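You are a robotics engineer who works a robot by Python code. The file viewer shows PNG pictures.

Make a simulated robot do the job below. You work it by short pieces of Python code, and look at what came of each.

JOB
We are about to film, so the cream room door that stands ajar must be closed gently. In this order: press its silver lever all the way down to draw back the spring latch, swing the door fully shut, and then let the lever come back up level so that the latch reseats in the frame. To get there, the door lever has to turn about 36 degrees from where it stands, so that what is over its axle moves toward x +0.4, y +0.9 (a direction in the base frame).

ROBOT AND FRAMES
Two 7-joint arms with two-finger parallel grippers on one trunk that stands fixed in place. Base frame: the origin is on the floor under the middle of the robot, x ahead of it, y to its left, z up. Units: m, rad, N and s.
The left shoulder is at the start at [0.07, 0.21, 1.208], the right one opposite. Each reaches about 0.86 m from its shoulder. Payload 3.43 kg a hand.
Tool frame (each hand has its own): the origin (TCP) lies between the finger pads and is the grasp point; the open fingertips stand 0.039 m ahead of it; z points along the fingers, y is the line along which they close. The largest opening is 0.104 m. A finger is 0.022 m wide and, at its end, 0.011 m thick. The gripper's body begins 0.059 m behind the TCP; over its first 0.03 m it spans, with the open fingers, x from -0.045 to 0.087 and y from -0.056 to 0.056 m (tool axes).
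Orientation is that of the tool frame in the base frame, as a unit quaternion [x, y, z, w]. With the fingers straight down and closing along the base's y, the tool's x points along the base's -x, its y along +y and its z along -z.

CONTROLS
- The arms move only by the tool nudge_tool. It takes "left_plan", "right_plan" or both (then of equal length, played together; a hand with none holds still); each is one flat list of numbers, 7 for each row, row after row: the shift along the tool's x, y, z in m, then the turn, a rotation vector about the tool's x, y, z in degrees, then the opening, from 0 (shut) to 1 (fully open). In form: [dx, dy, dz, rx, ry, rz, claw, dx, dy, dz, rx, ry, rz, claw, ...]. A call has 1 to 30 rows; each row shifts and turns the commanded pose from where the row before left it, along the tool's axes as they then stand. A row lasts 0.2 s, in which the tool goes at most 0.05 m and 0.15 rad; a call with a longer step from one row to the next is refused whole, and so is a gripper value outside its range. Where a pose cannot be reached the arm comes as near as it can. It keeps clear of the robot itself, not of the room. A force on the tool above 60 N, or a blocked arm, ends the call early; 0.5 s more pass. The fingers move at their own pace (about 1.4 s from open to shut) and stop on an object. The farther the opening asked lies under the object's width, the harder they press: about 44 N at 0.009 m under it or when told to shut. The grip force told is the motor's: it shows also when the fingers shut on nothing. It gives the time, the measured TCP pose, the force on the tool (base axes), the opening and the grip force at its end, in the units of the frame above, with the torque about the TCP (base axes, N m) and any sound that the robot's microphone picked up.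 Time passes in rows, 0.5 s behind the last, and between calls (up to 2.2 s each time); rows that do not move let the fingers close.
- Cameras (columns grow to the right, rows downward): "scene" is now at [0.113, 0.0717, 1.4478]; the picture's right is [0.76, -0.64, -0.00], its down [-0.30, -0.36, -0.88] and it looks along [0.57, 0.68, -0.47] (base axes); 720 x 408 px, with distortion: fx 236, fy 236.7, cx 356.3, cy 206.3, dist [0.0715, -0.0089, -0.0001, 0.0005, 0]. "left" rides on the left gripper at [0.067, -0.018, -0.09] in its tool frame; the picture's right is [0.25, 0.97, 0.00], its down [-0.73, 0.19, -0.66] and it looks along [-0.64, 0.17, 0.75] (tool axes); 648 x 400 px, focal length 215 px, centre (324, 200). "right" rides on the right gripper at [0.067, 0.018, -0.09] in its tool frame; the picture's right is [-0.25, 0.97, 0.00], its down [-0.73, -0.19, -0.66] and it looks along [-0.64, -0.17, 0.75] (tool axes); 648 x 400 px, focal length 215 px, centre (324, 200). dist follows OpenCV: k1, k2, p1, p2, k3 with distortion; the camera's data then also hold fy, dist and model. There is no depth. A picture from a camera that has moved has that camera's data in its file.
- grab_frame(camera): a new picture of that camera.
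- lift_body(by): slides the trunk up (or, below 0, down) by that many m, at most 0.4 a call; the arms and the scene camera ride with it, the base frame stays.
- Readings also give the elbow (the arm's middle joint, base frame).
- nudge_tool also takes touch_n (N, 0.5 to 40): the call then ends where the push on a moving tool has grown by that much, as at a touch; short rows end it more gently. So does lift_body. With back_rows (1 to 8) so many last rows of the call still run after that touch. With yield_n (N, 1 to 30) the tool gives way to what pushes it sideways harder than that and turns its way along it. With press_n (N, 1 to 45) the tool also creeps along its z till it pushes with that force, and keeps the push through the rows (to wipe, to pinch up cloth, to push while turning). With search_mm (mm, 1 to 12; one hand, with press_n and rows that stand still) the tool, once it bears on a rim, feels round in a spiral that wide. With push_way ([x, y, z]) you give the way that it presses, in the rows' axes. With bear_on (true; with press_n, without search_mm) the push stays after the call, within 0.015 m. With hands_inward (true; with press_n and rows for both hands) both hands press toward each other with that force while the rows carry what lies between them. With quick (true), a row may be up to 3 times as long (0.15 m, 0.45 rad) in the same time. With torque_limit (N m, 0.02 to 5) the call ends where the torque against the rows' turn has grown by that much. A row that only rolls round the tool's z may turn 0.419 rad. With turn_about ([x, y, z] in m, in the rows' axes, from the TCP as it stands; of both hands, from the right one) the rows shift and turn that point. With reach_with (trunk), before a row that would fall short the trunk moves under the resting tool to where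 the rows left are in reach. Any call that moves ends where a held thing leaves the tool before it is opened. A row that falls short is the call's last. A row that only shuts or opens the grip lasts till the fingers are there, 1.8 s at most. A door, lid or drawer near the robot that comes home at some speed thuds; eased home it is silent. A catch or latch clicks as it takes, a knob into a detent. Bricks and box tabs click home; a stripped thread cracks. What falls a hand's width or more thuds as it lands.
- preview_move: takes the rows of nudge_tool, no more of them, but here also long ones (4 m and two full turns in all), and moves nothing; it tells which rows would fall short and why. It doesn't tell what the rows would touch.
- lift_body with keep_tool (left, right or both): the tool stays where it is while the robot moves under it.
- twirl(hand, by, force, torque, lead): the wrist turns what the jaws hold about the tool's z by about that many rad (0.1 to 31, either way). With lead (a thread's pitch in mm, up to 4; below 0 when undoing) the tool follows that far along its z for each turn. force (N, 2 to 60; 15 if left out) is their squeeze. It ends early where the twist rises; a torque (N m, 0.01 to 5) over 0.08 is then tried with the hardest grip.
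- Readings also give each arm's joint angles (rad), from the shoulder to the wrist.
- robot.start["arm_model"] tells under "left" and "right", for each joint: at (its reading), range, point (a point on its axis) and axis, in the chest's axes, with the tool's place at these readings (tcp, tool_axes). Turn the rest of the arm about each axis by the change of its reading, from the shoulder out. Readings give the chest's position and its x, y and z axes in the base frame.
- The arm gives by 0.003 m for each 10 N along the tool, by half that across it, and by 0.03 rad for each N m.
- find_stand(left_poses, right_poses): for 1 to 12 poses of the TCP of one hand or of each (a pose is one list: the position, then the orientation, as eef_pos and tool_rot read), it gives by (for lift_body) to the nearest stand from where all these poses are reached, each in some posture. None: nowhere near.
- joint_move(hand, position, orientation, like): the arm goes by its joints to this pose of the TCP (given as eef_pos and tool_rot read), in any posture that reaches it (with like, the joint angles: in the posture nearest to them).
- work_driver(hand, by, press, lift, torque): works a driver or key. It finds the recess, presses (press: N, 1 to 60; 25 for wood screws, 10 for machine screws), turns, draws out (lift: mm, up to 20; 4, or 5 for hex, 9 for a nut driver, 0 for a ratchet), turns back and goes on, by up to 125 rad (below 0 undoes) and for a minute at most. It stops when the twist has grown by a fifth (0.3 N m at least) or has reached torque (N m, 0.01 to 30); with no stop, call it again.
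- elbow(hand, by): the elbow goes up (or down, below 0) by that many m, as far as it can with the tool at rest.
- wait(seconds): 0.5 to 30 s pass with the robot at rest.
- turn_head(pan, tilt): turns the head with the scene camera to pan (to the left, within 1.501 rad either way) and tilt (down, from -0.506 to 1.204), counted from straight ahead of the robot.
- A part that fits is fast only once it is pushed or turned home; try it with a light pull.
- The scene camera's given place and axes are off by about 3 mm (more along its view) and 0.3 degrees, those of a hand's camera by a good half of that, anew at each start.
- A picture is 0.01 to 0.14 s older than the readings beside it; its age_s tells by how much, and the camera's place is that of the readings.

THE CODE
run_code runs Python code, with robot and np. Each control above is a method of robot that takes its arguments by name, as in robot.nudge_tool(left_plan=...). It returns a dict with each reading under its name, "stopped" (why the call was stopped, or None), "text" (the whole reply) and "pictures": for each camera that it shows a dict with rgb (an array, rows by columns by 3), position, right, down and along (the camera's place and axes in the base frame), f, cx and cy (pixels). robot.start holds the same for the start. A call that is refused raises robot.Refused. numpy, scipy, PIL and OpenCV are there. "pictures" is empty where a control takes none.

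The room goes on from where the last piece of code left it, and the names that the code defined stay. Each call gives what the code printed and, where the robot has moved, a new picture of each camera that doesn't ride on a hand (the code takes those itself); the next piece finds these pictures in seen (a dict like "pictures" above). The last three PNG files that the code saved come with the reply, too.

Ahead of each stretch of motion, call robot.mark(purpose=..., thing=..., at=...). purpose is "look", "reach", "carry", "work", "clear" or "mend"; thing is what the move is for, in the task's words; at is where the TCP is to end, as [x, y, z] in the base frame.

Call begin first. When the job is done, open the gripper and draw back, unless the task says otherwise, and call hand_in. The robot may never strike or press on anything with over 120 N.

Request:
begin()

```text
The code runs in /workdir/runs/start0.
time_s: 0.0
left_eef_pos: [0.1599, 0.4791, 1.2258]
left_tool_rot: [0.0, 1.0, 0.0, 0.0]
left_force: [0.0, 0.1, 0.1]
left_ft_torque: [0.03, -0.03, -0.02]
left_gripper_width: 0.1038
left_grip_force: 0.0
left_joint angles: [2.555, 0.009, 1.143, 2.176, 1.052, 0.946, 2.026]
left_elbow: [0.2576, 0.2413, 1.5111]
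right_eef_pos: [0.445, 0.0044, 1.2124]
right_tool_rot: [-0.001, 1.0, 0.0, 0.0]
right_force: [0.0, 0.3, -0.5]
right_ft_torque: [-0.02, -0.01, 0.01]
right_gripper_width: 0.104
right_grip_force: 0.0
right_joint angles: [2.377, 0.072, -1.773, 1.553, -1.461, 0.805, 3.012]
right_elbow: [0.3195, -0.2013, 1.4606]
trunk travel left (down, up): [-0.703, 0.237]
chest position: [0.0047, 0.002, 1.2073]
chest axes: [[1.0, 0.0004, -0.0029], [-0.0004, 1.0, -0.0013], [0.0029, 0.0013, 1.0]]
head pan, tilt: [0.871, 0.485]
at 0 s; pictures: scene
```

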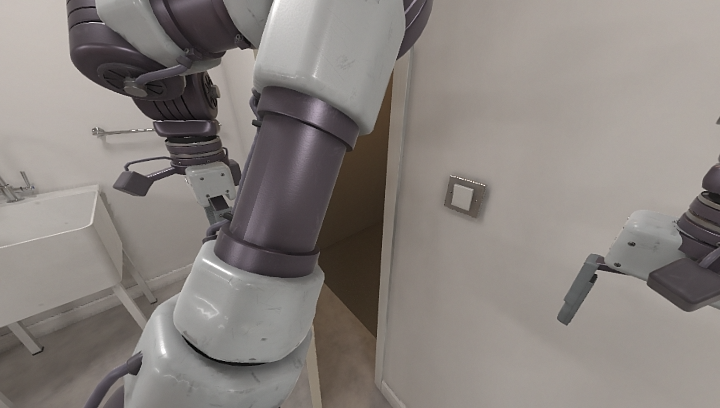

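```python
from PIL import Image
import json
print(robot.start.keys())
print(robot.start['arm_model'])
def save(p,name,s=2):
    im=Image.fromarray(p['rgb']); im=im.resize((im.width*s,im.height*s),Image.LANCZOS); im.save(name)
P={}
for c in ['scene','left','right']:
    r=robot.grab_frame(camera=c); p=r['pictures'][c]; P[c]=p
    print(c,{k:v for k,v in p.items() if k!='rgb'})
    save(p,c+'0.png')
```

```text
dict_keys(['stopped', 'text', 'time_s', 'left_eef_pos', 'left_tool_rot', 'left_force', 'left_ft_torque', 'left_gripper_width', 'left_grip_force', 'left_joint angles', 'left_elbow', 'right_eef_pos', 'right_tool_rot', 'right_force', 'right_ft_torque', 'right_gripper_width', 'right_grip_force', 'right_joint angles', 'right_elbow', 'trunk travel left (down, up)', 'chest position', 'chest axes', 'head pan, tilt', 'pictures', 'arm_model'])
{'left': {'at': [2.55534, 0.00785, 1.14337, 2.1773, 1.05208, 0.94614, 2.02668], 'range': [[-1.15192, 2.96706], [-0.40143, 2.56563], [-2.56563, 2.56563], [0.03491, 2.51327], [-1.46608, 1.46608], [-2.00713, 2.00713], [-3.00197, 3.00197]], 'point': [[0.0665, 0.1372, 0.0006], [0.0665, 0.2079, 0.0007], [0.1252, 0.2086, 0.0896], [0.2515, 0.2379, 0.3039], [0.125, 0.4197, 0.2634], [0.1522, 0.4749, 0.2193], [0.1525, 0.475, 0.1643]], 'axis': [[0.0, -1.0, -0.0013], [-0.8346, -0.0007, 0.5509], [-0.5509, -0.0068, -0.8346], [-0.7577, -0.4152, 0.5035], [-0.2532, -0.5241, -0.8132], [-0.898, 0.44, -0.004], [-0.0051, -0.0014, 1.0]], 'slides': [False, False, False, False, False, False, False], 'tcp': [0.1533, 0.4752, 0.0198], 'tool_axes': [[-1.0, -0.0002, -0.0051], [-0.0002, 1.0, 0.0014], [0.0051, 0.0014, -1.0]]}, 'right': {'at': [2.37749, 0.07208, -1.77273, 1.55247, -1.46032, 0.80372, 3.01279], 'range': [[-1.15192, 2.96706], [-0.40143, 2.56563], [-2.56563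, 2.56563], [0.03491, 2.51327], [-1.46608, 1.46608], [-2.00713, 2.00713], [-3.00197, 3.00197]], 'point': [[0.0665, -0.1404, 0.0002], [0.0665, -0.2111, 0.0002], [0.1398, -0.2189, 0.0771], [0.3167, -0.2074, 0.254], [0.3835, 0.0076, 0.2597], [0.4378, 0.0008, 0.2074], [0.4381, 0.0009, 0.1524]], 'axis': [[0.0, -1.0, -0.0013], [0.7241, 0.0009, -0.6897], [0.688, -0.0729, 0.7221], [-0.6994, 0.199, 0.6864], [0.6843, -0.0907, 0.7235], [0.1279, 0.9918, 0.0034], [0.0055, 0.0027, -1.0]], 'slides': [False, False, False, False, False, False, False], 'tcp': [0.4389, 0.0013, 0.0079], 'tool_axes': [[-1.0, -0.0005, -0.0055], [-0.0005, 1.0, 0.0027], [0.0055, 0.0027, -1.0]]}}
scene {'position': array([0.113 , 0.0717, 1.4478]), 'right': array([ 0.7649, -0.6442, -0.0014]), 'down': array([-0.3033, -0.3583, -0.883 ]), 'along': array([ 0.5683,  0.6758, -0.4694]), 'f': 236.0, 'cx': 356.3, 'cy': 206.3, 'fy': 236.7, 'dist': array([ 0.0715, -0.0089, -0.0001,  0.0005,  0.    ]), 'model': 'radial', 'age_s': 0.021}
left {'position': array([0.0933, 0.4614, 1.3154]), 'right': array([-0.2536,  0.9673, -0.0013]), 'down': array([0.7297, 0.1922, 0.6563]), 'along': array([ 0.6351,  0.1655, -0.7545]), 'f': 215.4, 'cx': 324.0, 'cy': 200.0, 'age_s': 0.026}
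right {'position': array([0.379 , 0.022 , 1.3019]), 'right': array([2.526e-01, 9.675e-01, 1.000e-04]), 'down': array([ 0.7296, -0.1905,  0.6568]), 'along': array([ 0.6355, -0.1659, -0.754 ]), 'f': 215.4, 'cx': 324.0, 'cy': 200.0, 'age_s': 0.022}
at 0 s; pictures: scene0.png, left0.png, right0.png
```

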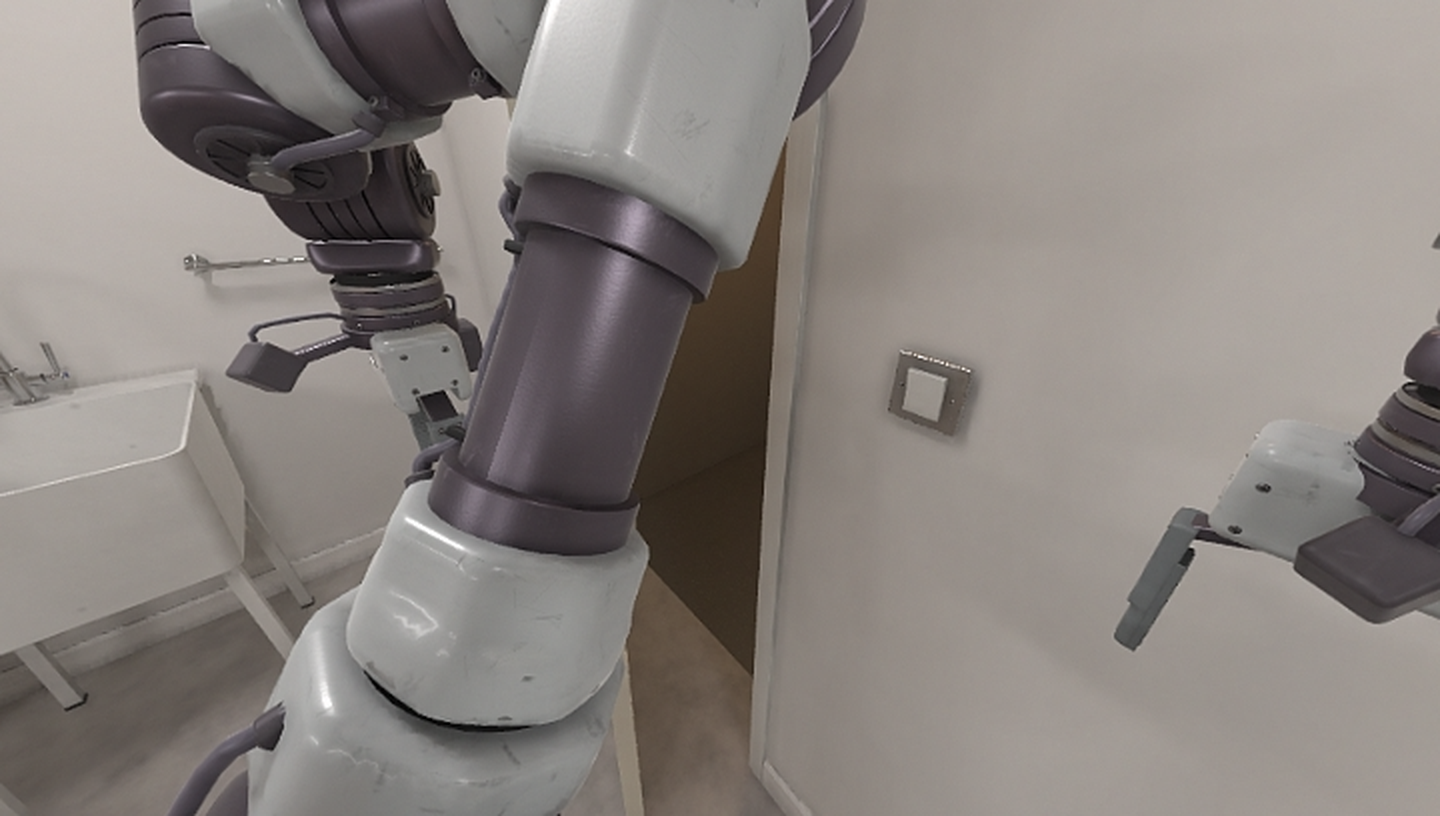

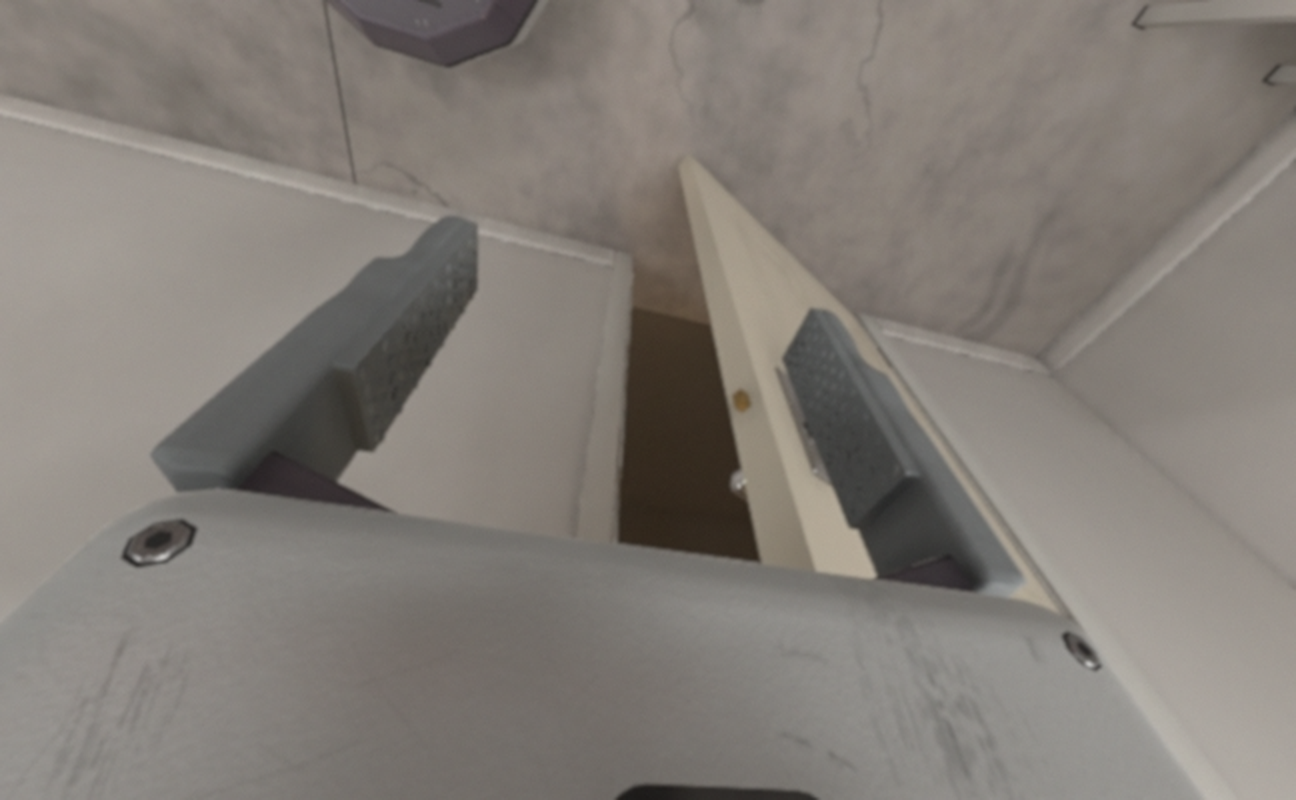

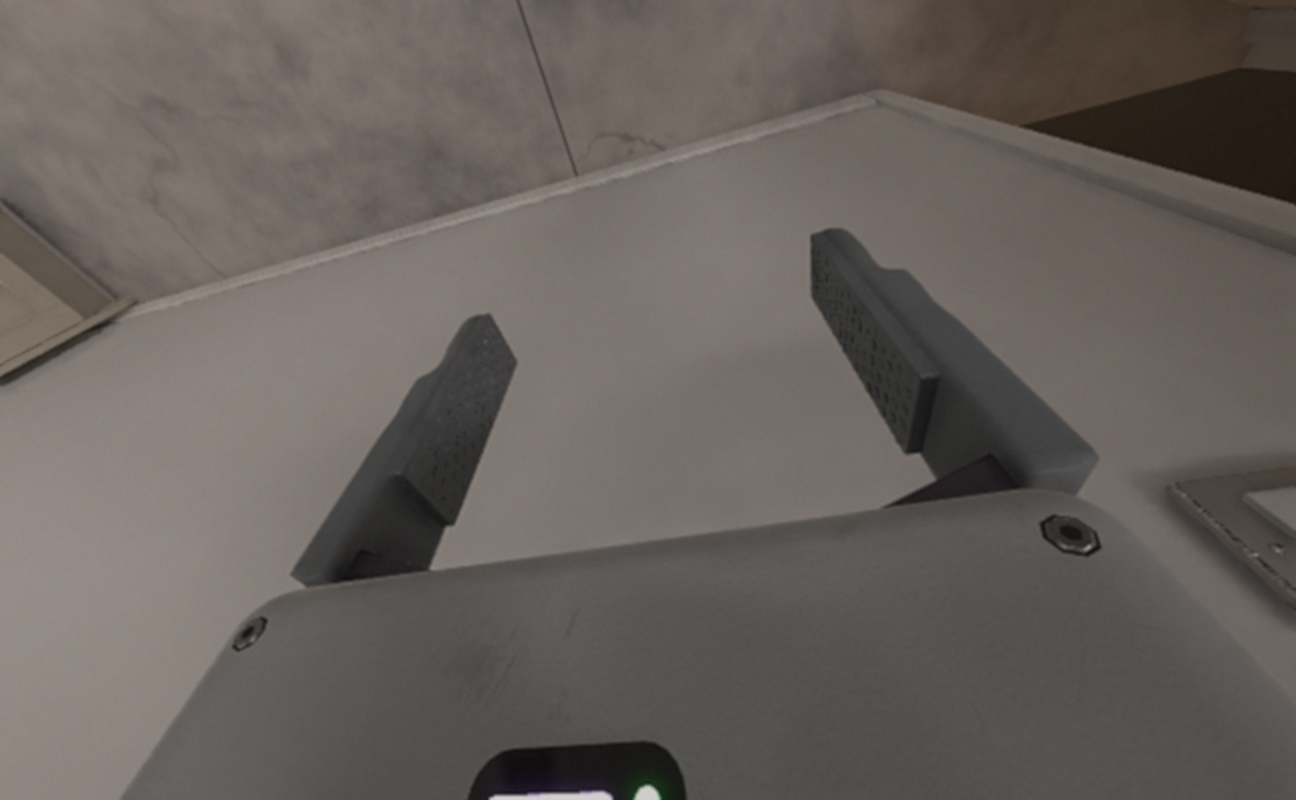

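```python
import cv2
from scipy.spatial.transform import Rotation as R
def ray(p,u,v):
    fy=p.get('fy',p['f'])
    if 'dist' in p:
        K=np.array([[p['f'],0,p['cx']],[0,fy,p['cy']],[0,0,1.]])
        x,y=cv2.undistortPoints(np.array([[[u,v]]],float),K,np.array(p['dist']))[0,0]
    else:
        x,y=(u-p['cx'])/p['f'],(v-p['cy'])/fy
    d=p['right']*x+p['down']*y+p['along']; return d/np.linalg.norm(d)
def onz(p,u,v,z=0):
    d=ray(p,u,v); return p['position']+d*(z-p['position'][2])/d[2]
def onplane(p,u,v,p0,n):
    d=ray(p,u,v); return p['position']+d*np.dot(np.array(p0)-p['position'],n)/np.dot(d,n)
def proj(p,X):
    X=np.atleast_2d(X)-p['position']; c=np.stack([X@p['right'],X@p['down'],X@p['along']],1)
    fy=p.get('fy',p['f'])
    K=np.array([[p['f'],0,p['cx']],[0,fy,p['cy']],[0,0,1.]])
    return cv2.projectPoints(c,np.zeros(3),np.zeros(3),K,np.array(p.get('dist',np.zeros(5))))[0][:,0]
def crop(p,box,name,s=5):
    im=Image.fromarray(p['rgb']).crop(box); im=im.resize((im.width*s,im.height*s),Image.BICUBIC); im.save(name)
L=P['left']
for n,(u,v) in dict(doorfree_in=(690,155),doorfree_out=(679,166),jamb=(632,254),jamb2=(612,251),skirt=(0,96),skirt2=(355,184),hinge=(860,316),corner=(1040,358),skirt3=(890,321)).items():
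    print(n,onz(L,u/2,v/2).round(3))
for n,(u,v) in dict(jamb=(880,90),sk=(577,176),sk2=(135,305)).items():
    print(n,onz(P['right'],u/2,v/2).round(3))
print(onz(P['scene'],752/2,770/2))
crop(L,(320,60,520,310),'c1.png',5)
crop(P['scene'],(180,130,420,408),'c2.png',4)
```

```text
doorfree_in [0.321 0.637 0.   ]
doorfree_out [0.354 0.616 0.   ]
jamb [0.628 0.548 0.   ]
jamb2 [0.635 0.486 0.   ]
skirt [ 0.636 -1.081  0.   ]
skirt2 [ 0.63  -0.254  0.   ]
hinge [ 0.641  1.361 -0.   ]
corner [0.628 2.109 0.   ]
skirt3 [0.632 1.473 0.   ]
jamb [0.641 0.544 0.   ]
sk [ 0.634 -0.247  0.   ]
sk2 [ 0.631 -1.826  0.   ]
[0.64452474 0.54367894 0.        ]
at 0 s; pictures: c1.png, c2.png
```

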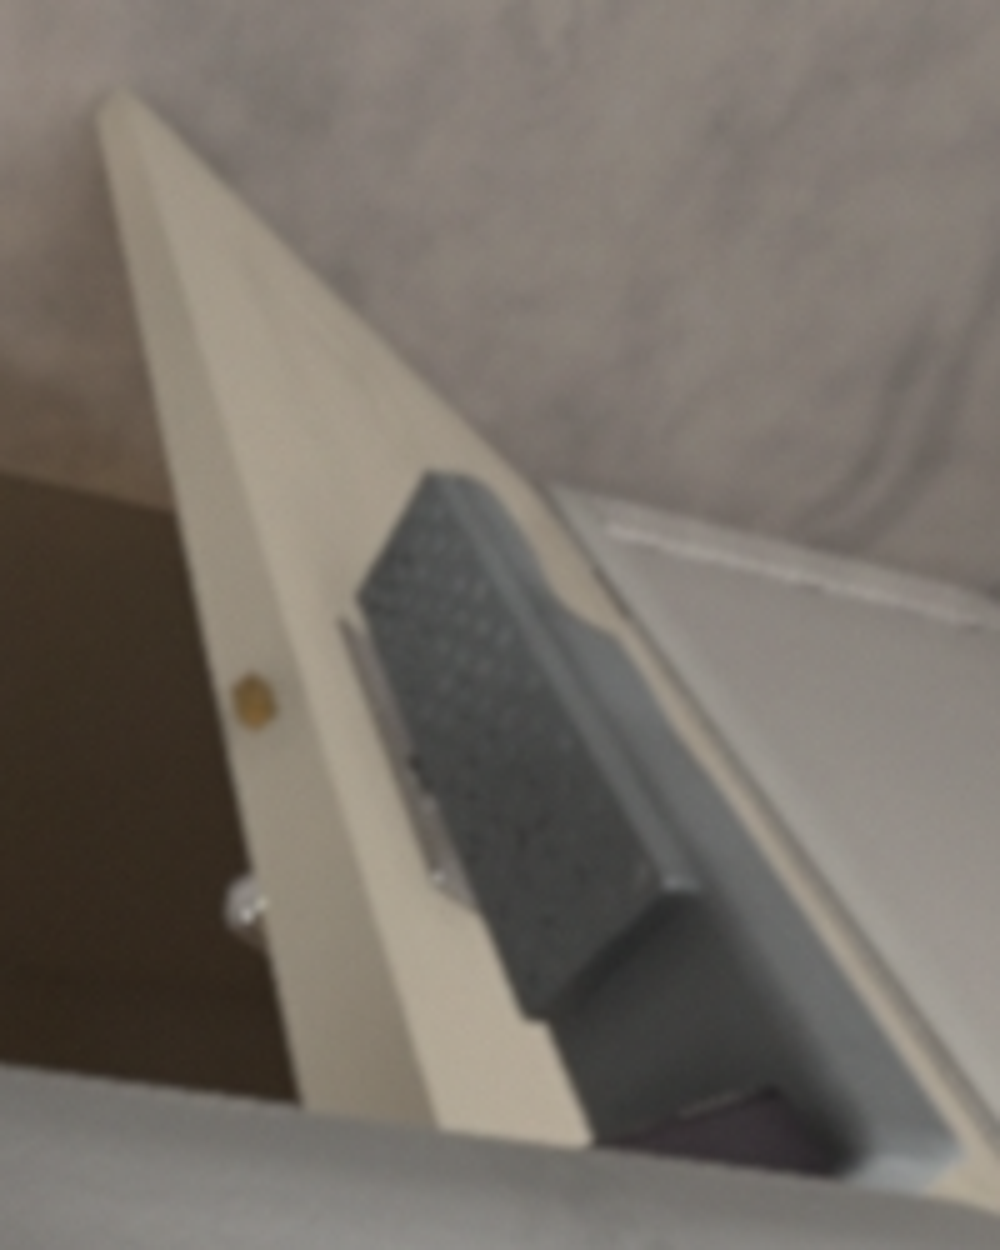

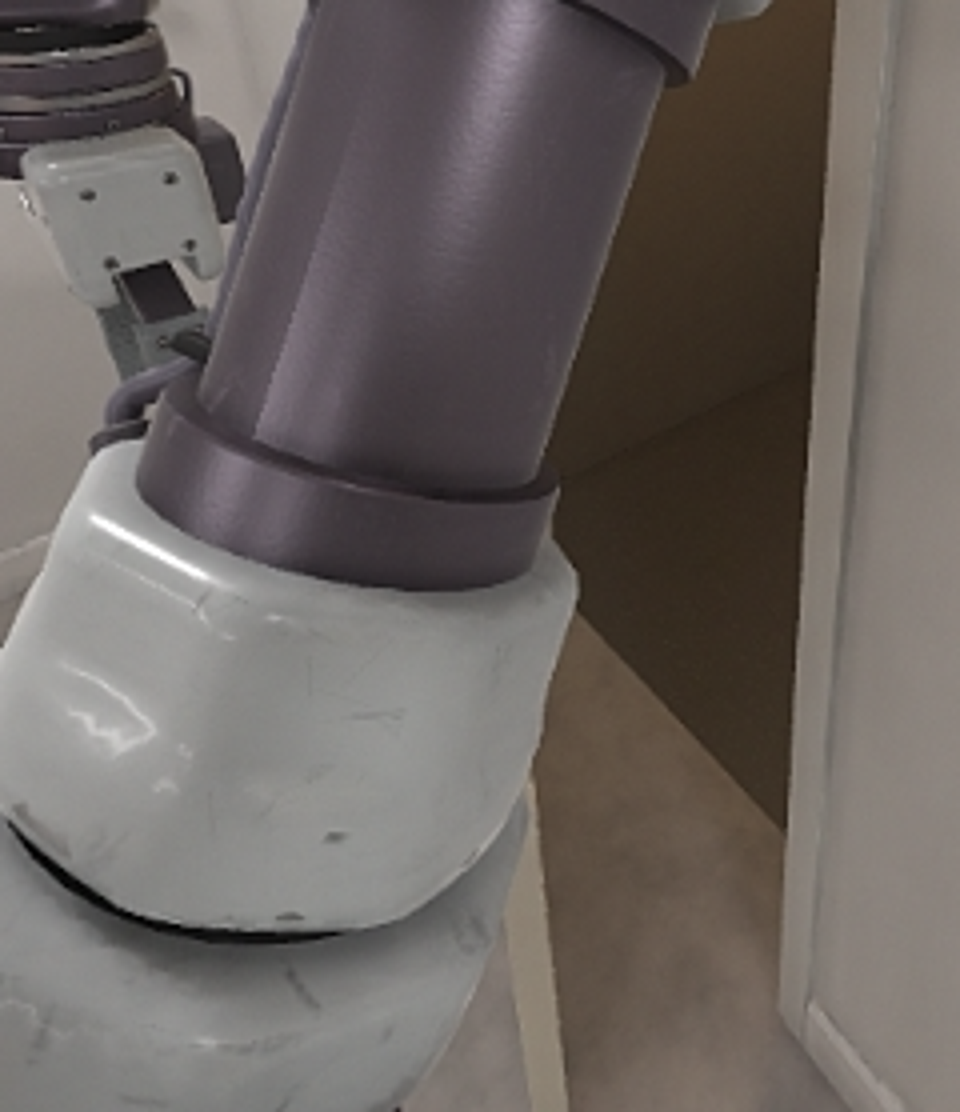

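```python
E=np.array([0.321,0.637,0]); H=np.array([0.641,1.361,0]); dd=(H-E)/np.linalg.norm(H-E); nn=np.array([-dd[1],dd[0],0])
print(dd,nn,np.linalg.norm(H-E))
def c1(u,v): return 320+u/5-0.5,60+v/5-0.5
for n,(u,v),off in [('plate bot',(340,620),0),('plate top',(437,885),0),('edge',(440,1130),0),('edge2',(290,630),0),('edgeback',(302,1108),-0.04),('otherlever',(245,905),-0.095)]:
    X=onplane(L,*c1(u,v),E+nn*off,nn); print(n,X.round(3),'s',np.dot(X-E,dd).round(3))
X=onplane(L,*c1(253,700),E,dd); print('latch',X, np.dot(X-E,nn))
AM=robot.start['arm_model']['left']
def fk(q,chest=None,full=False):
    T=np.eye(4); pts=[]
    for i in range(7):
        a=np.array(AM['axis'][i]); a/=np.linalg.norm(a); p=np.array(AM['point'][i])
        pts.append(T[:3,:3]@p+T[:3,3])
        Ri=R.from_rotvec(a*(q[i]-AM['at'][i])).as_matrix(); Ti=np.eye(4); Ti[:3,:3]=Ri; Ti[:3,3]=p-Ri@p; T=T@Ti
    pos=T[:3,:3]@np.array(AM['tcp'])+T[:3,3]; Rt=T[:3,:3]@np.array(AM['tool_axes']).T
    C=np.array(robot.start['chest axes']).T; c=np.array(robot.start['chest position']) if chest is None else chest
    if full: return C@pos+c, C@Rt, np.array([C@x+c for x in pts])
    return C@pos+c, C@Rt
q0=np.array(robot.start['left_joint angles'])
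print(fk(q0,full=True))
```

```text
[0.40426217 0.91464315 0.        ] [-0.91464315  0.40426217  0.        ] 0.7915655374004101
plate bot [0.336 0.671 0.928] s 0.037
plate top [0.336 0.671 1.079] s 0.037
edge [0.317 0.629 1.181] s -0.009
edge2 [0.318 0.63  0.972] s -0.007
edgeback [0.354 0.612 1.159] s -0.009
otherlever [0.43  0.649 1.02 ] s 0.055
latch [0.34802619 0.62505472 0.98274645] -0.029548348060929232
(array([0.15762212, 0.47775911, 1.22609279]), array([[-1.00001638e+00, -2.66981289e-04,  1.33647545e-03],
       [-2.77253522e-04,  1.00000177e+00,  4.78202411e-04],
       [-1.33684576e-03,  4.77696589e-04, -1.00001803e+00]]), array([[0.07114686, 0.13922738, 1.20752879],
       [0.07111887, 0.20992751, 1.20753688],
       [0.13010596, 0.21088908, 1.29624485],
       [0.25706091, 0.24079917, 1.51007455],
       [0.1302832 , 0.4224689 , 1.46985855],
       [0.15727296, 0.47764299, 1.42559671],
       [0.15736595, 0.4776923 , 1.37059563]]))
at 0 s; pictures: none, as the robot has not moved
```

```python
from scipy.optimize import least_squares
rng=np.array(AM['range']); up=np.array([0,0,1.])
c0=np.array(robot.start['chest position'])
def ik(pos,Rt,qs,chest=None,w=0.003):
    def f(q):
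        p,Rr=fk(q,chest)
        m=np.minimum(q-rng[:,0],rng[:,1]-q)
        return np.r_[p-pos,0.3*R.from_matrix(Rr@Rt.T).as_rotvec(),w*(q-qs),0.01*np.maximum(0,0.35-m)]
    s=least_squares(f,np.clip(qs,rng[:,0]+1e-3,rng[:,1]-1e-3),bounds=(rng[:,0],rng[:,1]),max_nfev=30,xtol=1e-4,ftol=1e-4)
    return s.x,np.linalg.norm(s.fun[:6])
def grasp_R(d,n,pitch,yaw,flip):
    z=-n*np.cos(np.radians(pitch))-up*np.sin(np.radians(pitch))
    y=(up*np.cos(np.radians(pitch))-n*np.sin(np.radians(pitch)))*flip
    z=z*np.cos(np.radians(yaw))+d*np.sin(np.radians(yaw))
    return np.stack([np.cross(y,z),y,z],1)
A0=E+dd*0.06+up*1.02
def pose_at(G,RG,lev,door,A=A0,n=nn,Hh=H):
    Rl=R.from_rotvec(n*np.radians(lev)).as_matrix(); Rd=R.from_rotvec(up*np.radians(door)).as_matrix()
    p=A+Rl@(G-A); p=Hh+Rd@(p-Hh); return p,Rd@Rl@RG
from scipy.spatial.transform import Slerp
p0,R0=fk(q0)
import time
t=time.time()
G=A0+dd*0.07+nn*0.055
for flip in (1,-1):
  for pitch in (0,25,45):
    for yaw in (0,20,35):
        RG=grasp_R(dd,nn,pitch,yaw,flip)
        pre=G-RG[:,2]*0.08
        sl=Slerp([0,1],R.from_matrix([R0,RG]))
        path=[(p0+(pre-p0)*k/6,sl(k/6).as_matrix()) for k in range(1,7)]+[(G,RG)]+[pose_at(G,RG,l,0) for l in (18,37)]+[pose_at(G,RG,37,d_) for d_ in (12,24)]+[pose_at(G,RG,l,24) for l in (18,0)]
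        q=q0; es=[];ms=[]
        for p_,R_ in path:
            q,e=ik(p_,R_,q); es.append(e); ms.append(np.minimum(q-rng[:,0],rng[:,1]-q).min())
        print(flip,pitch,yaw,'rot',round(np.degrees(R.from_matrix(RG@R0.T).magnitude())),'err',(np.array(es[5:])*1000).round(),'marg',np.round(ms[5:],2))
print(time.time()-t)
```

```text
1 0 0 rot 135 err [132.  83.  84.  82.  17.  83.  81.  77.] marg [0. 0. 0. 0. 0. 0. 0. 0.]
1 0 20 rot 122 err [59. 15. 11.  9.  0. 72. 72. 72.] marg [0.   0.   0.   0.   0.17 0.   0.   0.  ]
1 0 35 rot 114 err [75.  5.  0.  0.  0.  0.  0.  0.] marg [0.   0.   0.   0.08 0.21 0.11 0.22 0.19]
1 25 0 rot 125 err [109.  38.  59.  82.  32.  94.  84.  74.] marg [0. 0. 0. 0. 0. 0. 0. 0.]
1 25 20 rot 116 err [45.  0.  1.  4.  0.  0.  0.  0.] marg [0.   0.02 0.08 0.   0.06 0.12 0.33 0.4 ]
1 25 35 rot 110 err [10.  0.  0.  0.  0.  0.  0.  0.] marg [0.   0.16 0.21 0.22 0.29 0.25 0.34 0.34]
1 45 0 rot 119 err [ 62.   1.  30.  62.  60. 126.  37.   1.] marg [0.   0.06 0.   0.01 0.   0.   0.   0.16]
1 45 20 rot 113 err [ 0.  0.  0.  8. 15. 18.  0.  0.] marg [0.06 0.27 0.27 0.   0.   0.   0.36 0.51]
1 45 35 rot 109 err [0. 0. 0. 0. 0. 0. 0. 0.] marg [0.18 0.35 0.35 0.32 0.27 0.24 0.42 0.47]
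-1 0 0 rot 107 err [250. 214. 259. 305. 235. 202. 153. 105.] marg [0. 0. 0. 0. 0. 0. 0. 0.]
-1 0 20 rot 118 err [197. 169. 211. 257. 193. 176. 128.  86.] marg [0. 0. 0. 0. 0. 0. 0. 0.]
-1 0 35 rot 127 err [156. 133. 175. 222. 165. 169. 124.  93.] marg [0. 0. 0. 0. 0. 0. 0. 0.]
-1 25 0 rot 90 err [207. 182. 242. 303. 278. 248. 185. 126.] marg [0. 0. 0. 0. 0. 0. 0. 0.]
-1 25 20 rot 100 err [143. 137. 196. 257. 235. 220. 160. 106.] marg [0. 0. 0. 0. 0. 0. 0. 0.]
-1 25 35 rot 108 err [ 93. 101. 160. 222. 206. 207. 151. 107.] marg [0. 0. 0. 0. 0. 0. 0. 0.]
-1 45 0 rot 79 err [  1.   4.  32.  69. 135. 268. 212. 160.] marg [0.01 0.   0.   0.   0.   0.   0.   0.  ]
-1 45 20 rot 87 err [118. 111.  24.  16. 134. 252. 194. 145.] marg [0. 0. 0. 0. 0. 0. 0. 0.]
-1 45 35 rot 95 err [ 70.  79. 142.  23. 147. 238. 184. 142.] marg [0. 0. 0. 0. 0. 0. 0. 0.]
6.4311909675598145
at 0 s; pictures: none, as the robot has not moved
```

```python
np.set_printoptions(precision=3,suppress=True,linewidth=170)
def rows_from(p,Rm,path,claws):
    out=[]
    if np.isscalar(claws): claws=[claws]*len(path)
    for (p2,R2),c in zip(path,claws):
        out+=list(Rm.T@(p2-p))+list(np.degrees(R.from_matrix(Rm.T@R2).as_rotvec()))+[c]; p,Rm=p2,R2
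    return [float(x) for x in out]
pS=np.array(robot.start['left_eef_pos']); RS=R.from_quat(robot.start['left_tool_rot']).as_matrix()
for dz in (0,-0.15,-0.3):
  for pitch,yaw in ((0,20),(0,30),(0,35),(15,30),(25,30)):
        RG=grasp_R(dd,nn,pitch,yaw,1)
        pre=G-RG[:,2]*0.09+np.array([0,-0.03,0])
        sl=Slerp([0,1],R.from_matrix([R0,RG]))
        path=[(p0+(pre-p0)*k/6,sl(k/6).as_matrix()) for k in range(1,7)]+[(G,RG)]+[pose_at(G,RG,l,0) for l in (18,37)]+[pose_at(G,RG,37,d_) for d_ in (12,24)]+[pose_at(G,RG,l,24) for l in (18,0)]
        q=q0; es=[];ms=[];Q=[]
        for p_,R_ in path:
            q,e=ik(p_,R_,q,c0+up*dz); es.append(e); ms.append(np.minimum(q-rng[:,0],rng[:,1]-q).min());Q.append(q)
        print(dz,pitch,yaw,'err',(np.array(es)*1000).round(),'marg',np.round(ms[5:],2))
        if dz==0:
            print('   ',robot.preview_move(left_plan=rows_from(pS,RS,path,1))['text'][:600])
        if (pitch,yaw) in ((0,30),): print(np.array(Q))
```

```text
0 0 20 err [  0.   0.   0.  21.  73. 116.  15.  11.   9.   0.  72.  72.  72.] marg [0.   0.   0.   0.   0.17 0.   0.   0.  ]
    left hand would fall short: row 4, 5, 6, 7, 8, 9, 11, 12, 13 (row 4: joint 1, 5 at its end (1 is at the shoulder); short by 0.019 m and 0.122 rad; another posture of the arm reaches the last pose; with reach_with the robot looks for a place from which the rows are in reach)
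0 0 30 err [ 0.  0.  0.  8. 58. 98.  1.  0.  0.  0. 79. 79. 81.] marg [0.   0.   0.02 0.05 0.2  0.   0.   0.  ]
    left hand would fall short: row 4, 5, 6, 7, 8, 11, 12, 13 (row 4: joint 1, 5 at its end (1 is at the shoulder); short by 0.009 m and 0.052 rad; another posture of the arm reaches the last pose; with reach_with the robot looks for a place from which the rows are in reach)
[[ 2.586  0.108  1.141  2.28   1.057  0.579  1.707]
 [ 2.672  0.304  1.163  2.34   1.146  0.227  1.349]
 [ 2.836  0.58   1.201  2.295  1.28  -0.028  0.95 ]
 [ 2.967  0.877  1.223  2.086  1.466 -0.14   0.649]
 [ 2.967  1.093  1.388  1.742  1.466 -0.209  0.578]
 [ 2.967  1.406  1.552  1.183  1.466 -0.189  0.594]
 [ 2.511  1.692  2.336  0.645  1.466  0.081  0.821]
 [ 2.441  1.615  2.243  0.703  1.444  0.055  1.11 ]
 [ 2.405  1.583  2.221  0.704  1.42   0.16   1.425]
 [ 2.635  1.333  2.37   1.394  0.881 -0.143  1.029]
 [ 2.967  1.47   2.566  1.577  0.411 -0.357  0.809]
 [ 2.967  1.5    2.566  1.572  0.538 -0.439  0.438]
 [ 2.967  1.532  2.566  1.561  0.682 -0.462  0.072]]
0 0 35 err [ 0.  0.  0.  3. 51. 90.  5.  0.  0.  0.  0.  0.  0.] marg [0.   0.   0.   0.08 0.21 0.11 0.22 0.19]
    left hand would fall short: row 4, 5, 6, 7, 8, 11, 12, 13 (row 4: joint 1, 5 at its end (1 is at the shoulder); short by 0.003 m and 0.017 rad; another posture of the arm reaches the last pose; with reach_with the robot looks for a place from which the rows are in reach)
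0 15 30 err [ 0.  0.  0.  0. 18. 57.  0.  0.  0.  0.  0.  0.  0.] marg [0.   0.01 0.06 0.1  0.21 0.2  0.32 0.33]
    left hand would fall short: row 5, 6, 7 (row 5: joint 1, 5 at its end (1 is at the shoulder); short by 0.023 m and 0.14 rad; another posture of the arm reaches the last pose; with reach_with the robot looks for a place from which the rows are in reach)
0 25 30 err [ 0.  0.  0.  0.  0. 26.  0.  0.  0.  0.  0.  0.  0.] marg [0.   0.12 0.15 0.2  0.23 0.23 0.34 0.35]
    left hand would fall short: row 6 (row 6: joint 1, 5 at its end (1 is at the shoulder); short by 0.036 m and 0.227 rad; another posture of the arm reaches the last pose; with reach_with the robot looks for a place from which the rows are in reach)
-0.15 0 20 err [  0.   0.   0.  31.  86. 134.  22.  19.  22.   0.   0.   0.   0.] marg [0.   0.   0.   0.   0.23 0.26 0.34 0.41]
-0.15 0 30 err [  0.   0.   0.   8.  62. 110.  36.  22.  15.   0.   0.   0.   0.] marg [0.   0.   0.   0.   0.33 0.28 0.34 0.38]
[[ 2.842 -0.037  1.182  1.839  1.204  1.001  2.163]
 [ 2.823  0.063  1.104  1.989  1.214  0.624  1.768]
 [ 2.903  0.245  1.116  2.064  1.279  0.306  1.388]
 [ 2.967  0.515  1.134  2.007  1.466  0.06   1.043]
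 [ 2.967  0.722  1.307  1.827  1.466 -0.126  0.853]
 [ 2.967  1.     1.479  1.444  1.466 -0.207  0.753]
 [ 2.967  1.218  1.635  1.002  1.466 -0.167  0.94 ]
 [ 2.967  1.188  1.573  1.039  1.466 -0.065  1.208]
 [ 2.967  1.18   1.548  1.021  1.466  0.085  1.516]
 [ 2.642  0.892  1.991  1.498  1.14  -0.253  1.414]
 [ 2.267  0.563  2.283  1.434  0.685 -0.556  1.988]
 [ 2.191  0.495  2.222  1.457  0.639 -0.785  1.842]
 [ 2.126  0.45   2.184  1.468  0.573 -0.992  1.705]]
-0.15 0 35 err [ 0.  0.  0.  0. 50. 98. 25.  6.  0.  0.  0.  0.  0.] marg [0.   0.   0.   0.   0.37 0.29 0.34 0.34]
-0.15 15 30 err [ 0.  0.  0.  0. 28. 72.  9.  6. 15.  0.  0.  0.  0.] marg [0.   0.   0.   0.   0.34 0.32 0.38 0.42]
-0.15 25 30 err [ 0.  0.  0.  0.  4. 44.  0.  0. 17.  0.  0.  0.  0.] marg [0.   0.02 0.   0.   0.34 0.33 0.42 0.47]
-0.3 0 20 err [ 68.  37.  32.  57. 100. 145.  31.  34.  43.  52.  70.  76.  79.] marg [0. 0. 0. 0. 0. 0. 0. 0.]
-0.3 0 30 err [ 63.  24.  10.  28.  68. 114.  43.  37.  41.   0.   0.   0.   0.] marg [0.   0.   0.   0.   0.24 0.49 0.54 0.59]
[[ 2.967 -0.058  1.274  1.433  1.466  1.162  2.637]
 [ 2.967  0.028  1.165  1.465  1.466  0.852  2.328]
 [ 2.967  0.137  1.088  1.592  1.466  0.513  1.931]
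 [ 2.967  0.276  1.117  1.715  1.466  0.192  1.535]
 [ 2.967  0.458  1.239  1.68   1.466 -0.064  1.249]
 [ 2.967  0.716  1.395  1.412  1.466 -0.234  1.086]
 [ 2.967  0.965  1.53   0.925  1.466 -0.221  1.286]
 [ 2.967  0.932  1.506  0.977  1.466 -0.082  1.531]
 [ 2.967  0.912  1.512  1.     1.466  0.085  1.801]
 [ 2.728  0.642  1.772  1.38   1.223 -0.145  1.782]
 [ 2.467  0.415  2.078  1.339  0.725 -0.287  2.18 ]
 [ 2.408  0.364  2.022  1.378  0.677 -0.503  1.985]
 [ 2.345  0.328  1.971  1.401  0.636 -0.712  1.813]]
-0.3 0 35 err [61. 18.  0. 13. 52. 97. 27. 19. 22.  0.  0.  0.  0.] marg [0.   0.   0.   0.   0.29 0.53 0.58 0.62]
-0.3 15 30 err [67. 30. 13. 20. 49. 88. 28. 36. 53.  0.  0.  0.  0.] marg [0.   0.   0.   0.   0.21 0.49 0.54 0.59]
-0.3 25 30 err [69. 33. 14. 16. 37. 70. 17. 35. 61.  0.  0.  0.  0.] marg [0.   0.   0.   0.   0.19 0.41 0.52 0.57]
at 0 s; pictures: scene
```

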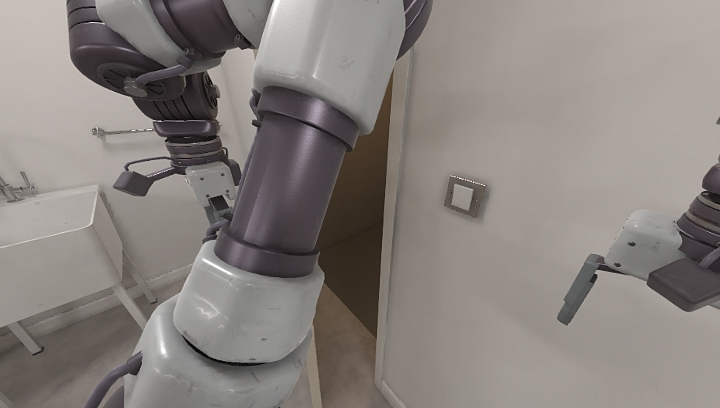

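```python
rs=np.random.RandomState(0)
def marg(q): return np.minimum(q-rng[:,0],rng[:,1]-q).min()
def work_path(G,RG): return [pose_at(G,RG,l,0) for l in (0,18,37)]+[pose_at(G,RG,37,d_) for d_ in (6,12,18,24)]+[pose_at(G,RG,l,24) for l in (18,0)]
t=time.time()
for dz in (0.08,0,-0.15):
  for flip,pitch,yaw in ((1,0,20),(1,0,30),(-1,0,25),(1,25,30),(1,35,30)):
    RG=grasp_R(dd,nn,pitch,yaw,flip); pre=G-RG[:,2]*0.07
    sols=[]
    for k in range(14):
        qs=rs.uniform(rng[:,0],rng[:,1]) if k else q0
        q,e=ik(pre,RG,qs,c0+up*dz,w=0.0005)
        if e<0.002 and all(np.abs(q-s).max()>0.5 for s in sols): sols.append(q)
    print(dz,flip,pitch,yaw,len(sols))
    for s in sols:
        q=s; es=[];ms=[]
        for p_,R_ in work_path(G,RG):
            q,e=ik(p_,R_,q,c0+up*dz); es.append(e); ms.append(marg(q))
        print('    ',s.round(2),'m',round(marg(s),2),'elbow',fk(s,c0+up*dz,True)[2][3].round(2),'maxerr',round(max(es)*1000),'minmarg',round(min(ms),2))
print(time.time()-t)
```

```text
0.08 1 0 20 4
     [-0.56  1.12  0.57  0.46 -0.44  1.4  -0.81] m 0.42 elbow [0.02 0.54 1.16] maxerr 0 minmarg 0.4
     [ 2.52  2.05 -2.54  0.54 -0.3   1.36 -0.68] m 0.02 elbow [0.01 0.53 1.15] maxerr 92 minmarg 0.0
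     [ 0.44  1.12  2.55  0.46  0.45 -1.94  2.33] m 0.01 elbow [0.11 0.54 1.15] maxerr 0 minmarg 0.17
     [-0.58  1.06  0.44  0.54  0.26  1.36 -0.21] m 0.5 elbow [0.   0.53 1.14] maxerr 0 minmarg 0.55
0.08 1 0 30 4
     [-0.54  0.94  1.19  0.66 -1.12  0.82 -1.36] m 0.35 elbow [-0.02  0.51  1.12] maxerr 0 minmarg 0.32
     [ 0.43  1.12  2.36  0.43  1.3  -2.    1.57] m 0.01 elbow [0.11 0.54 1.16] maxerr 0 minmarg 0.08
     [ 2.36  2.27 -2.23  0.99 -0.32  0.94 -0.7 ] m 0.3 elbow [-0.06  0.5   1.13] maxerr 101 minmarg 0.0
     [-0.8   0.88  0.88  1.   -0.24  0.95 -0.64] m 0.35 elbow [-0.07  0.5   1.13] maxerr 0 minmarg 0.48
0.08 -1 0 25 5
     [-0.59  1.07  0.86  0.52 -0.89  1.17  1.95] m 0.49 elbow [0.   0.53 1.15] maxerr 0 minmarg 0.32
     [-0.39  1.03  0.09  0.35  1.01  1.27 -2.71] m 0.3 elbow [0.03 0.52 1.11] maxerr 0 minmarg 0.14
     [ 2.5   2.11 -2.25  0.61 -0.79  1.15  2.05] m 0.31 elbow [-0.01  0.53  1.15] maxerr 96 minmarg 0.0
     [-0.78  0.97  0.72  0.83 -0.06  1.13  2.65] m 0.35 elbow [-0.04  0.51  1.14] maxerr 0 minmarg 0.3
     [ 0.46  1.11  2.4   0.48  0.93 -1.97 -1.24] m 0.03 elbow [0.11 0.54 1.15] maxerr 0 minmarg 0.17
0.08 1 25 30 2
     [-0.71  0.9   1.38  1.12 -1.12  0.31 -1.21] m 0.35 elbow [-0.05  0.51  1.13] maxerr 0 minmarg 0.35
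     [ 0.86  1.77 -2.39  1.09  1.21  0.23  0.34] m 0.18 elbow [0.02 0.56 1.3 ] maxerr 1 minmarg 0.26
0.08 1 35 30 4
     [ 2.71  1.33  1.58  1.15  1.38 -0.07  0.42] m 0.09 elbow [0.09 0.56 1.34] maxerr 119 minmarg 0.0
     [ 2.09  2.19 -1.83  1.32 -0.83  0.32 -0.96] m 0.38 elbow [-0.08  0.52  1.19] maxerr 2 minmarg 0.0
     [-0.79  0.93  1.4   1.24 -1.12  0.16 -1.15] m 0.34 elbow [-0.06  0.51  1.15] maxerr 1 minmarg 0.35
     [ 0.19  1.84 -1.83  1.24  1.13  0.16  0.26] m 0.34 elbow [0.05 0.56 1.35] maxerr 0 minmarg 0.51
0 1 0 20 4
     [ 2.13  2.1  -2.23  0.9   0.    1.17 -0.31] m 0.34 elbow [-0.05  0.53  1.11] maxerr 73 minmarg 0.0
     [-0.78  1.13  0.39  0.6   0.96  1.21  0.48] m 0.37 elbow [-0.01  0.54  1.09] maxerr 20 minmarg 0.0
     [-0.83  1.17  1.08  0.58 -0.98  1.22 -1.12] m 0.33 elbow [-0.    0.55  1.12] maxerr 0 minmarg 0.4
     [ 2.33  1.96 -2.08  0.54 -1.02  1.23 -1.16] m 0.45 elbow [0.   0.55 1.12] maxerr 73 minmarg 0.0
0 1 0 30 2
     [ 1.97  2.2  -2.24  1.21  0.28  0.82 -0.15] m 0.33 elbow [-0.1   0.51  1.12] maxerr 0 minmarg 0.21
     [-0.83  0.86  1.27  1.15 -0.68  0.76 -0.78] m 0.32 elbow [-0.08  0.5   1.06] maxerr 0 minmarg 0.42
0 -1 0 25 5
     [-0.96  1.18  0.19  0.67  1.25  0.83 -2.48] m 0.2 elbow [-0.02  0.54  1.11] maxerr 16 minmarg 0.0
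     [ 0.35  1.32  2.37  0.16  1.46 -2.01 -1.64] m 0.0 elbow [0.07 0.56 1.14] maxerr 1 minmarg 0.0
     [ 2.    2.06 -2.52  0.95  0.77  0.94 -2.9 ] m 0.05 elbow [-0.06  0.53  1.12] maxerr 2 minmarg 0.0
     [-0.62  1.23  1.21  0.29 -1.46  0.96  1.54] m 0.0 elbow [0.03 0.55 1.13] maxerr 0 minmarg 0.28
     [-0.75  1.    1.31  0.82 -1.05  0.88  2.03] m 0.4 elbow [-0.04  0.53  1.08] maxerr 0 minmarg 0.29
0 1 25 30 2
     [ 0.56  1.95 -1.98  1.26  1.12  0.32  0.34] m 0.35 elbow [0.   0.55 1.29] maxerr 0 minmarg 0.53
     [ 1.1   2.09 -1.94  1.38  0.52  0.54 -0.02] m 0.48 elbow [-0.07  0.53  1.27] maxerr 0 minmarg 0.63
0 1 35 30 3
     [ 2.82  1.16  1.42  1.23  1.44 -0.04  0.5 ] m 0.02 elbow [0.1  0.55 1.32] maxerr 0 minmarg 0.23
     [ 1.83  2.15 -1.58  1.4  -0.84  0.36 -0.78] m 0.41 elbow [-0.09  0.52  1.16] maxerr 1 minmarg 0.54
     [ 0.33  2.05 -1.77  1.38  0.95  0.31  0.23] m 0.51 elbow [0.02 0.54 1.34] maxerr 0 minmarg 0.13
-0.15 1 0 20 4
     [ 1.47  1.99 -2.01  0.92  0.97  0.98  0.65] m 0.49 elbow [-0.05  0.55  1.06] maxerr 0 minmarg 0.55
     [ 1.93  2.02 -1.42  0.92 -0.98  0.97 -0.78] m 0.48 elbow [-0.05  0.54  1.02] maxerr 0 minmarg 0.33
     [ 1.68  2.11 -1.69  1.12 -0.03  1.06 -0.09] m 0.46 elbow [-0.08  0.53  1.04] maxerr 0 minmarg 0.57
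     [-1.15  1.17  1.79  0.8  -1.21  0.91 -0.97] m 0.0 elbow [-0.03  0.55  1.02] maxerr 1 minmarg 0.11
-0.15 1 0 30 3
     [ 1.01  2.08 -1.97  1.24  1.12  0.49  0.59] m 0.35 elbow [-0.06  0.53  1.13] maxerr 0 minmarg 0.48
     [-0.82  0.98  1.76  1.24 -1.12  0.49 -0.73] m 0.33 elbow [-0.06  0.52  0.94] maxerr 0 minmarg 0.22
     [ 2.22  2.18 -1.42  1.28 -0.98  0.56 -0.65] m 0.38 elbow [-0.07  0.52  0.95] maxerr 0 minmarg 0.33
-0.15 -1 0 25 2
     [ 2.17  2.09 -1.38  1.06 -1.12  0.69  2.34] m 0.35 elbow [-0.06  0.53  0.98] maxerr 111 minmarg 0.0
     [-0.93  1.07  1.78  1.03 -1.19  0.65  2.29] m 0.23 elbow [-0.05  0.54  0.98] maxerr 1 minmarg 0.0
-0.15 1 25 30 3
     [ 1.28  2.22 -1.28  1.41 -0.43  0.65 -0.31] m 0.35 elbow [-0.11  0.51  1.12] maxerr 0 minmarg 0.37
     [ 1.72  2.08 -1.1   1.28 -1.12  0.44 -0.7 ] m 0.35 elbow [-0.08  0.53  1.05] maxerr 0 minmarg 0.33
     [ 0.55  2.25 -1.65  1.35  0.86  0.55  0.43] m 0.32 elbow [-0.03  0.51  1.23] maxerr 0 minmarg 0.31
-0.15 1 35 30 1
     [ 1.45  2.07 -0.96  1.3  -1.11  0.42 -0.69] m 0.35 elbow [-0.07  0.53  1.09] maxerr 0 minmarg 0.35
22.26232600212097
at 0 s; pictures: none, as the robot has not moved
```

```python
def door_dist(p):
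    s=np.clip(np.dot(p-E,dd),-0.01,0.8); o=np.clip(np.dot(p-E,nn),-0.04,0); c=E+dd*s+nn*o
    return np.linalg.norm((p-c)[:2])
for tgt,yaw in (((0.16,0.72,1.04),42),((0.18,0.75,1.03),35),((0.14,0.68,1.05),50)):
    RV=grasp_R(dd,nn,0,yaw,1); tgt=np.array(tgt)
    for qs in ([-0.8,0.88,0.88,1.,-0.24,0.95,-0.64],[-0.4,0.6,1.4,1.3,-0.9,0.7,-0.8]):
        q1,e=ik(tgt,RV,np.array(qs)); print(tgt,yaw,q1,round(e,4),round(marg(q1),2))
        for k in np.linspace(0,1,9):
            p,Rr,pts=fk(q0+(q1-q0)*k,None,True)
            print('   ',p,'z',Rr[:,2].round(2),'elb',pts[3].round(2),'wr',pts[5].round(2),'door',round(door_dist(p+Rr[:,2]*0.04),2),round(min(door_dist(x) for x in pts),2))
```

```text
[0.16 0.72 1.04] 42 [-0.914  0.488  1.488  1.622 -0.645  0.505 -0.646] 0.0001 0.24
    [0.158 0.478 1.226] z [ 0.  0. -1.] elb [0.26 0.24 1.51] wr [0.16 0.48 1.43] door 0.22 0.22
    [0.127 0.524 1.2  ] z [-0.52  0.08 -0.85] elb [0.37 0.26 1.4 ] wr [0.23 0.51 1.37] door 0.23 0.15
    [0.099 0.567 1.205] z [-0.89  0.16 -0.43] elb [0.42 0.28 1.26] wr [0.28 0.54 1.29] door 0.26 0.1
    [0.095 0.606 1.228] z [-0.97  0.22  0.13] elb [0.4  0.31 1.11] wr [0.29 0.56 1.2 ] door 0.26 0.07
    [0.12  0.641 1.246] z [-0.72  0.27  0.64] elb [0.32 0.33 0.98] wr [0.26 0.59 1.12] door 0.23 0.07
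    [0.163 0.67  1.236] z [-0.23  0.31  0.92] elb [0.2  0.35 0.9 ] wr [0.21 0.61 1.05] door 0.17 0.11
    [0.199 0.694 1.189] z [0.33 0.33 0.88] elb [0.06 0.37 0.89] wr [0.13 0.63 1.01] door 0.13 0.17
    [0.203 0.71  1.115] z [0.78 0.33 0.54] elb [-0.07  0.38  0.93] wr [0.05 0.64 1.01] door 0.11 0.23
    [0.16 0.72 1.04] z [0.95 0.31 0.  ] elb [-0.16  0.4   1.02] wr [-0.03  0.66  1.04] door 0.15 0.3
[0.16 0.72 1.04] 42 [-0.746  0.499  1.642  1.582 -0.943  0.424 -0.778] 0.0 0.41
    [0.158 0.478 1.226] z [ 0.  0. -1.] elb [0.26 0.24 1.51] wr [0.16 0.48 1.43] door 0.22 0.22
    [0.126 0.529 1.2  ] z [-0.52  0.09 -0.85] elb [0.36 0.26 1.41] wr [0.23 0.51 1.37] door 0.23 0.15
    [0.097 0.576 1.207] z [-0.89  0.18 -0.43] elb [0.41 0.29 1.27] wr [0.27 0.54 1.29] door 0.26 0.1
    [0.095 0.619 1.232] z [-0.96  0.25  0.13] elb [0.4  0.31 1.13] wr [0.29 0.57 1.21] door 0.26 0.07
    [0.122 0.656 1.249] z [-0.71  0.32  0.63] elb [0.34 0.33 1.  ] wr [0.26 0.59 1.12] door 0.23 0.06
    [0.167 0.686 1.237] z [-0.22  0.36  0.91] elb [0.23 0.35 0.92] wr [0.21 0.61 1.06] door 0.17 0.11
    [0.203 0.707 1.188] z [0.33 0.37 0.87] elb [0.1  0.37 0.89] wr [0.14 0.63 1.02] door 0.13 0.16
    [0.205 0.718 1.114] z [0.77 0.36 0.52] elb [-0.03  0.39  0.92] wr [0.05 0.65 1.01] door 0.12 0.23
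    [0.16 0.72 1.04] z [0.95 0.31 0.  ] elb [-0.13  0.41  0.99] wr [-0.03  0.66  1.04] door 0.15 0.3
[0.18 0.75 1.03] 35 [-0.937  0.661  1.421  1.351 -0.682  0.707 -0.732] 0.0001 0.21
    [0.158 0.478 1.226] z [ 0.  0. -1.] elb [0.26 0.24 1.51] wr [0.16 0.48 1.43] door 0.22 0.22
    [0.122 0.53  1.206] z [-0.55  0.07 -0.83] elb [0.36 0.27 1.4 ] wr [0.23 0.52 1.37] door 0.24 0.14
    [0.097 0.579 1.22 ] z [-0.91  0.13 -0.39] elb [0.41 0.3  1.26] wr [0.28 0.55 1.3 ] door 0.26 0.08
    [0.102 0.623 1.247] z [-0.97  0.18  0.19] elb [0.39 0.33 1.11] wr [0.29 0.59 1.21] door 0.25 0.05
    [0.137 0.662 1.262] z [-0.69  0.22  0.69] elb [0.31 0.35 0.99] wr [0.27 0.62 1.12] door 0.21 0.04
    [0.187 0.695 1.244] z [-0.18  0.24  0.95] elb [0.19 0.38 0.92] wr [0.22 0.65 1.05] door 0.16 0.1
    [0.224 0.721 1.188] z [0.38 0.25 0.89] elb [0.06 0.41 0.91] wr [0.15 0.67 1.01] door 0.11 0.16
    [0.226 0.74  1.108] z [0.82 0.23 0.53] elb [-0.06  0.43  0.96] wr [0.06 0.69 1.  ] door 0.1 0.22
    [0.18 0.75 1.03] z [0.98 0.19 0.  ] elb [-0.14  0.45  1.05] wr [-0.02  0.71  1.03] door 0.14 0.29
[0.18 0.75 1.03] 35 [-0.807  0.673  1.549  1.292 -0.962  0.624 -0.897] 0.0 0.35
    [0.158 0.478 1.226] z [ 0.  0. -1.] elb [0.26 0.24 1.51] wr [0.16 0.48 1.43] door 0.22 0.22
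    [0.121 0.536 1.208] z [-0.55  0.08 -0.83] elb [0.36 0.27 1.4 ] wr [0.23 0.52 1.37] door 0.24 0.14
    [0.096 0.59  1.223] z [-0.91  0.16 -0.38] elb [0.41 0.3  1.27] wr [0.28 0.56 1.3 ] door 0.26 0.08
    [0.104 0.639 1.252] z [-0.96  0.22  0.19] elb [0.4  0.33 1.12] wr [0.29 0.59 1.21] door 0.25 0.04
    [0.143 0.68  1.265] z [-0.67  0.27  0.69] elb [0.32 0.36 1.  ] wr [0.28 0.63 1.13] door 0.21 0.04
    [0.193 0.714 1.243] z [-0.16  0.3   0.94] elb [0.21 0.38 0.93] wr [0.23 0.65 1.06] door 0.16 0.1
    [0.229 0.737 1.184] z [0.39 0.29 0.87] elb [0.08 0.41 0.91] wr [0.15 0.68 1.01] door 0.12 0.16
    [0.227 0.749 1.104] z [0.82 0.26 0.52] elb [-0.03  0.43  0.95] wr [0.06 0.7  1.  ] door 0.11 0.22
    [0.18 0.75 1.03] z [0.98 0.19 0.  ] elb [-0.12  0.45  1.03] wr [-0.02  0.71  1.03] door 0.14 0.29
[0.14 0.68 1.05] 50 [-0.9    0.307  1.529  1.901 -0.589  0.301 -0.563] 0.0001 0.25
    [0.158 0.478 1.226] z [ 0.  0. -1.] elb [0.26 0.24 1.51] wr [0.16 0.48 1.43] door 0.22 0.22
    [0.132 0.517 1.194] z [-0.5   0.09 -0.86] elb [0.37 0.25 1.4 ] wr [0.23 0.5  1.37] door 0.23 0.15
    [0.102 0.554 1.191] z [-0.87  0.18 -0.47] elb [0.42 0.27 1.26] wr [0.27 0.52 1.28] door 0.26 0.12
    [0.089 0.587 1.21 ] z [-0.96  0.26  0.07] elb [0.41 0.28 1.11] wr [0.28 0.53 1.2 ] door 0.27 0.1
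    [0.105 0.615 1.23 ] z [-0.75  0.33  0.58] elb [0.33 0.3  0.98] wr [0.25 0.55 1.11] door 0.24 0.1
    [0.141 0.64  1.227] z [-0.28  0.38  0.88] elb [0.21 0.31 0.89] wr [0.2  0.56 1.05] door 0.19 0.14
    [0.176 0.659 1.189] z [0.28 0.42 0.86] elb [0.06 0.32 0.87] wr [0.12 0.57 1.02] door 0.14 0.18
    [0.182 0.672 1.122] z [0.72 0.44 0.53] elb [-0.08  0.33  0.91] wr [0.04 0.58 1.02] door 0.12 0.24
    [0.14 0.68 1.05] z [0.9  0.44 0.  ] elb [-0.19  0.35  1.  ] wr [-0.04  0.59  1.05] door 0.16 0.31
[0.14 0.68 1.05] 50 [-0.693  0.323  1.718  1.877 -0.917  0.24  -0.658] 0.0001 0.46
    [0.158 0.478 1.226] z [ 0.  0. -1.] elb [0.26 0.24 1.51] wr [0.16 0.48 1.43] door 0.22 0.22
    [0.13  0.521 1.193] z [-0.5   0.1  -0.86] elb [0.36 0.26 1.41] wr [0.23 0.5  1.37] door 0.23 0.15
    [0.098 0.561 1.192] z [-0.86  0.19 -0.47] elb [0.42 0.27 1.28] wr [0.27 0.52 1.29] door 0.26 0.12
    [0.086 0.596 1.214] z [-0.96  0.28  0.06] elb [0.41 0.28 1.13] wr [0.28 0.54 1.2 ] door 0.27 0.1
    [0.103 0.626 1.235] z [-0.74  0.35  0.57] elb [0.35 0.3  1.  ] wr [0.25 0.56 1.12] door 0.24 0.1
    [0.142 0.651 1.232] z [-0.28  0.41  0.87] elb [0.24 0.31 0.91] wr [0.2  0.57 1.06] door 0.19 0.13
    [0.178 0.668 1.192] z [0.28 0.44 0.85] elb [0.11 0.33 0.87] wr [0.12 0.58 1.02] door 0.14 0.18
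    [0.184 0.678 1.123] z [0.72 0.45 0.53] elb [-0.03  0.34  0.89] wr [0.04 0.59 1.02] door 0.12 0.24
    [0.14 0.68 1.05] z [0.9  0.44 0.  ] elb [-0.14  0.35  0.96] wr [-0.04  0.59  1.05] door 0.16 0.31
at 0 s; pictures: none, as the robot has not moved
```

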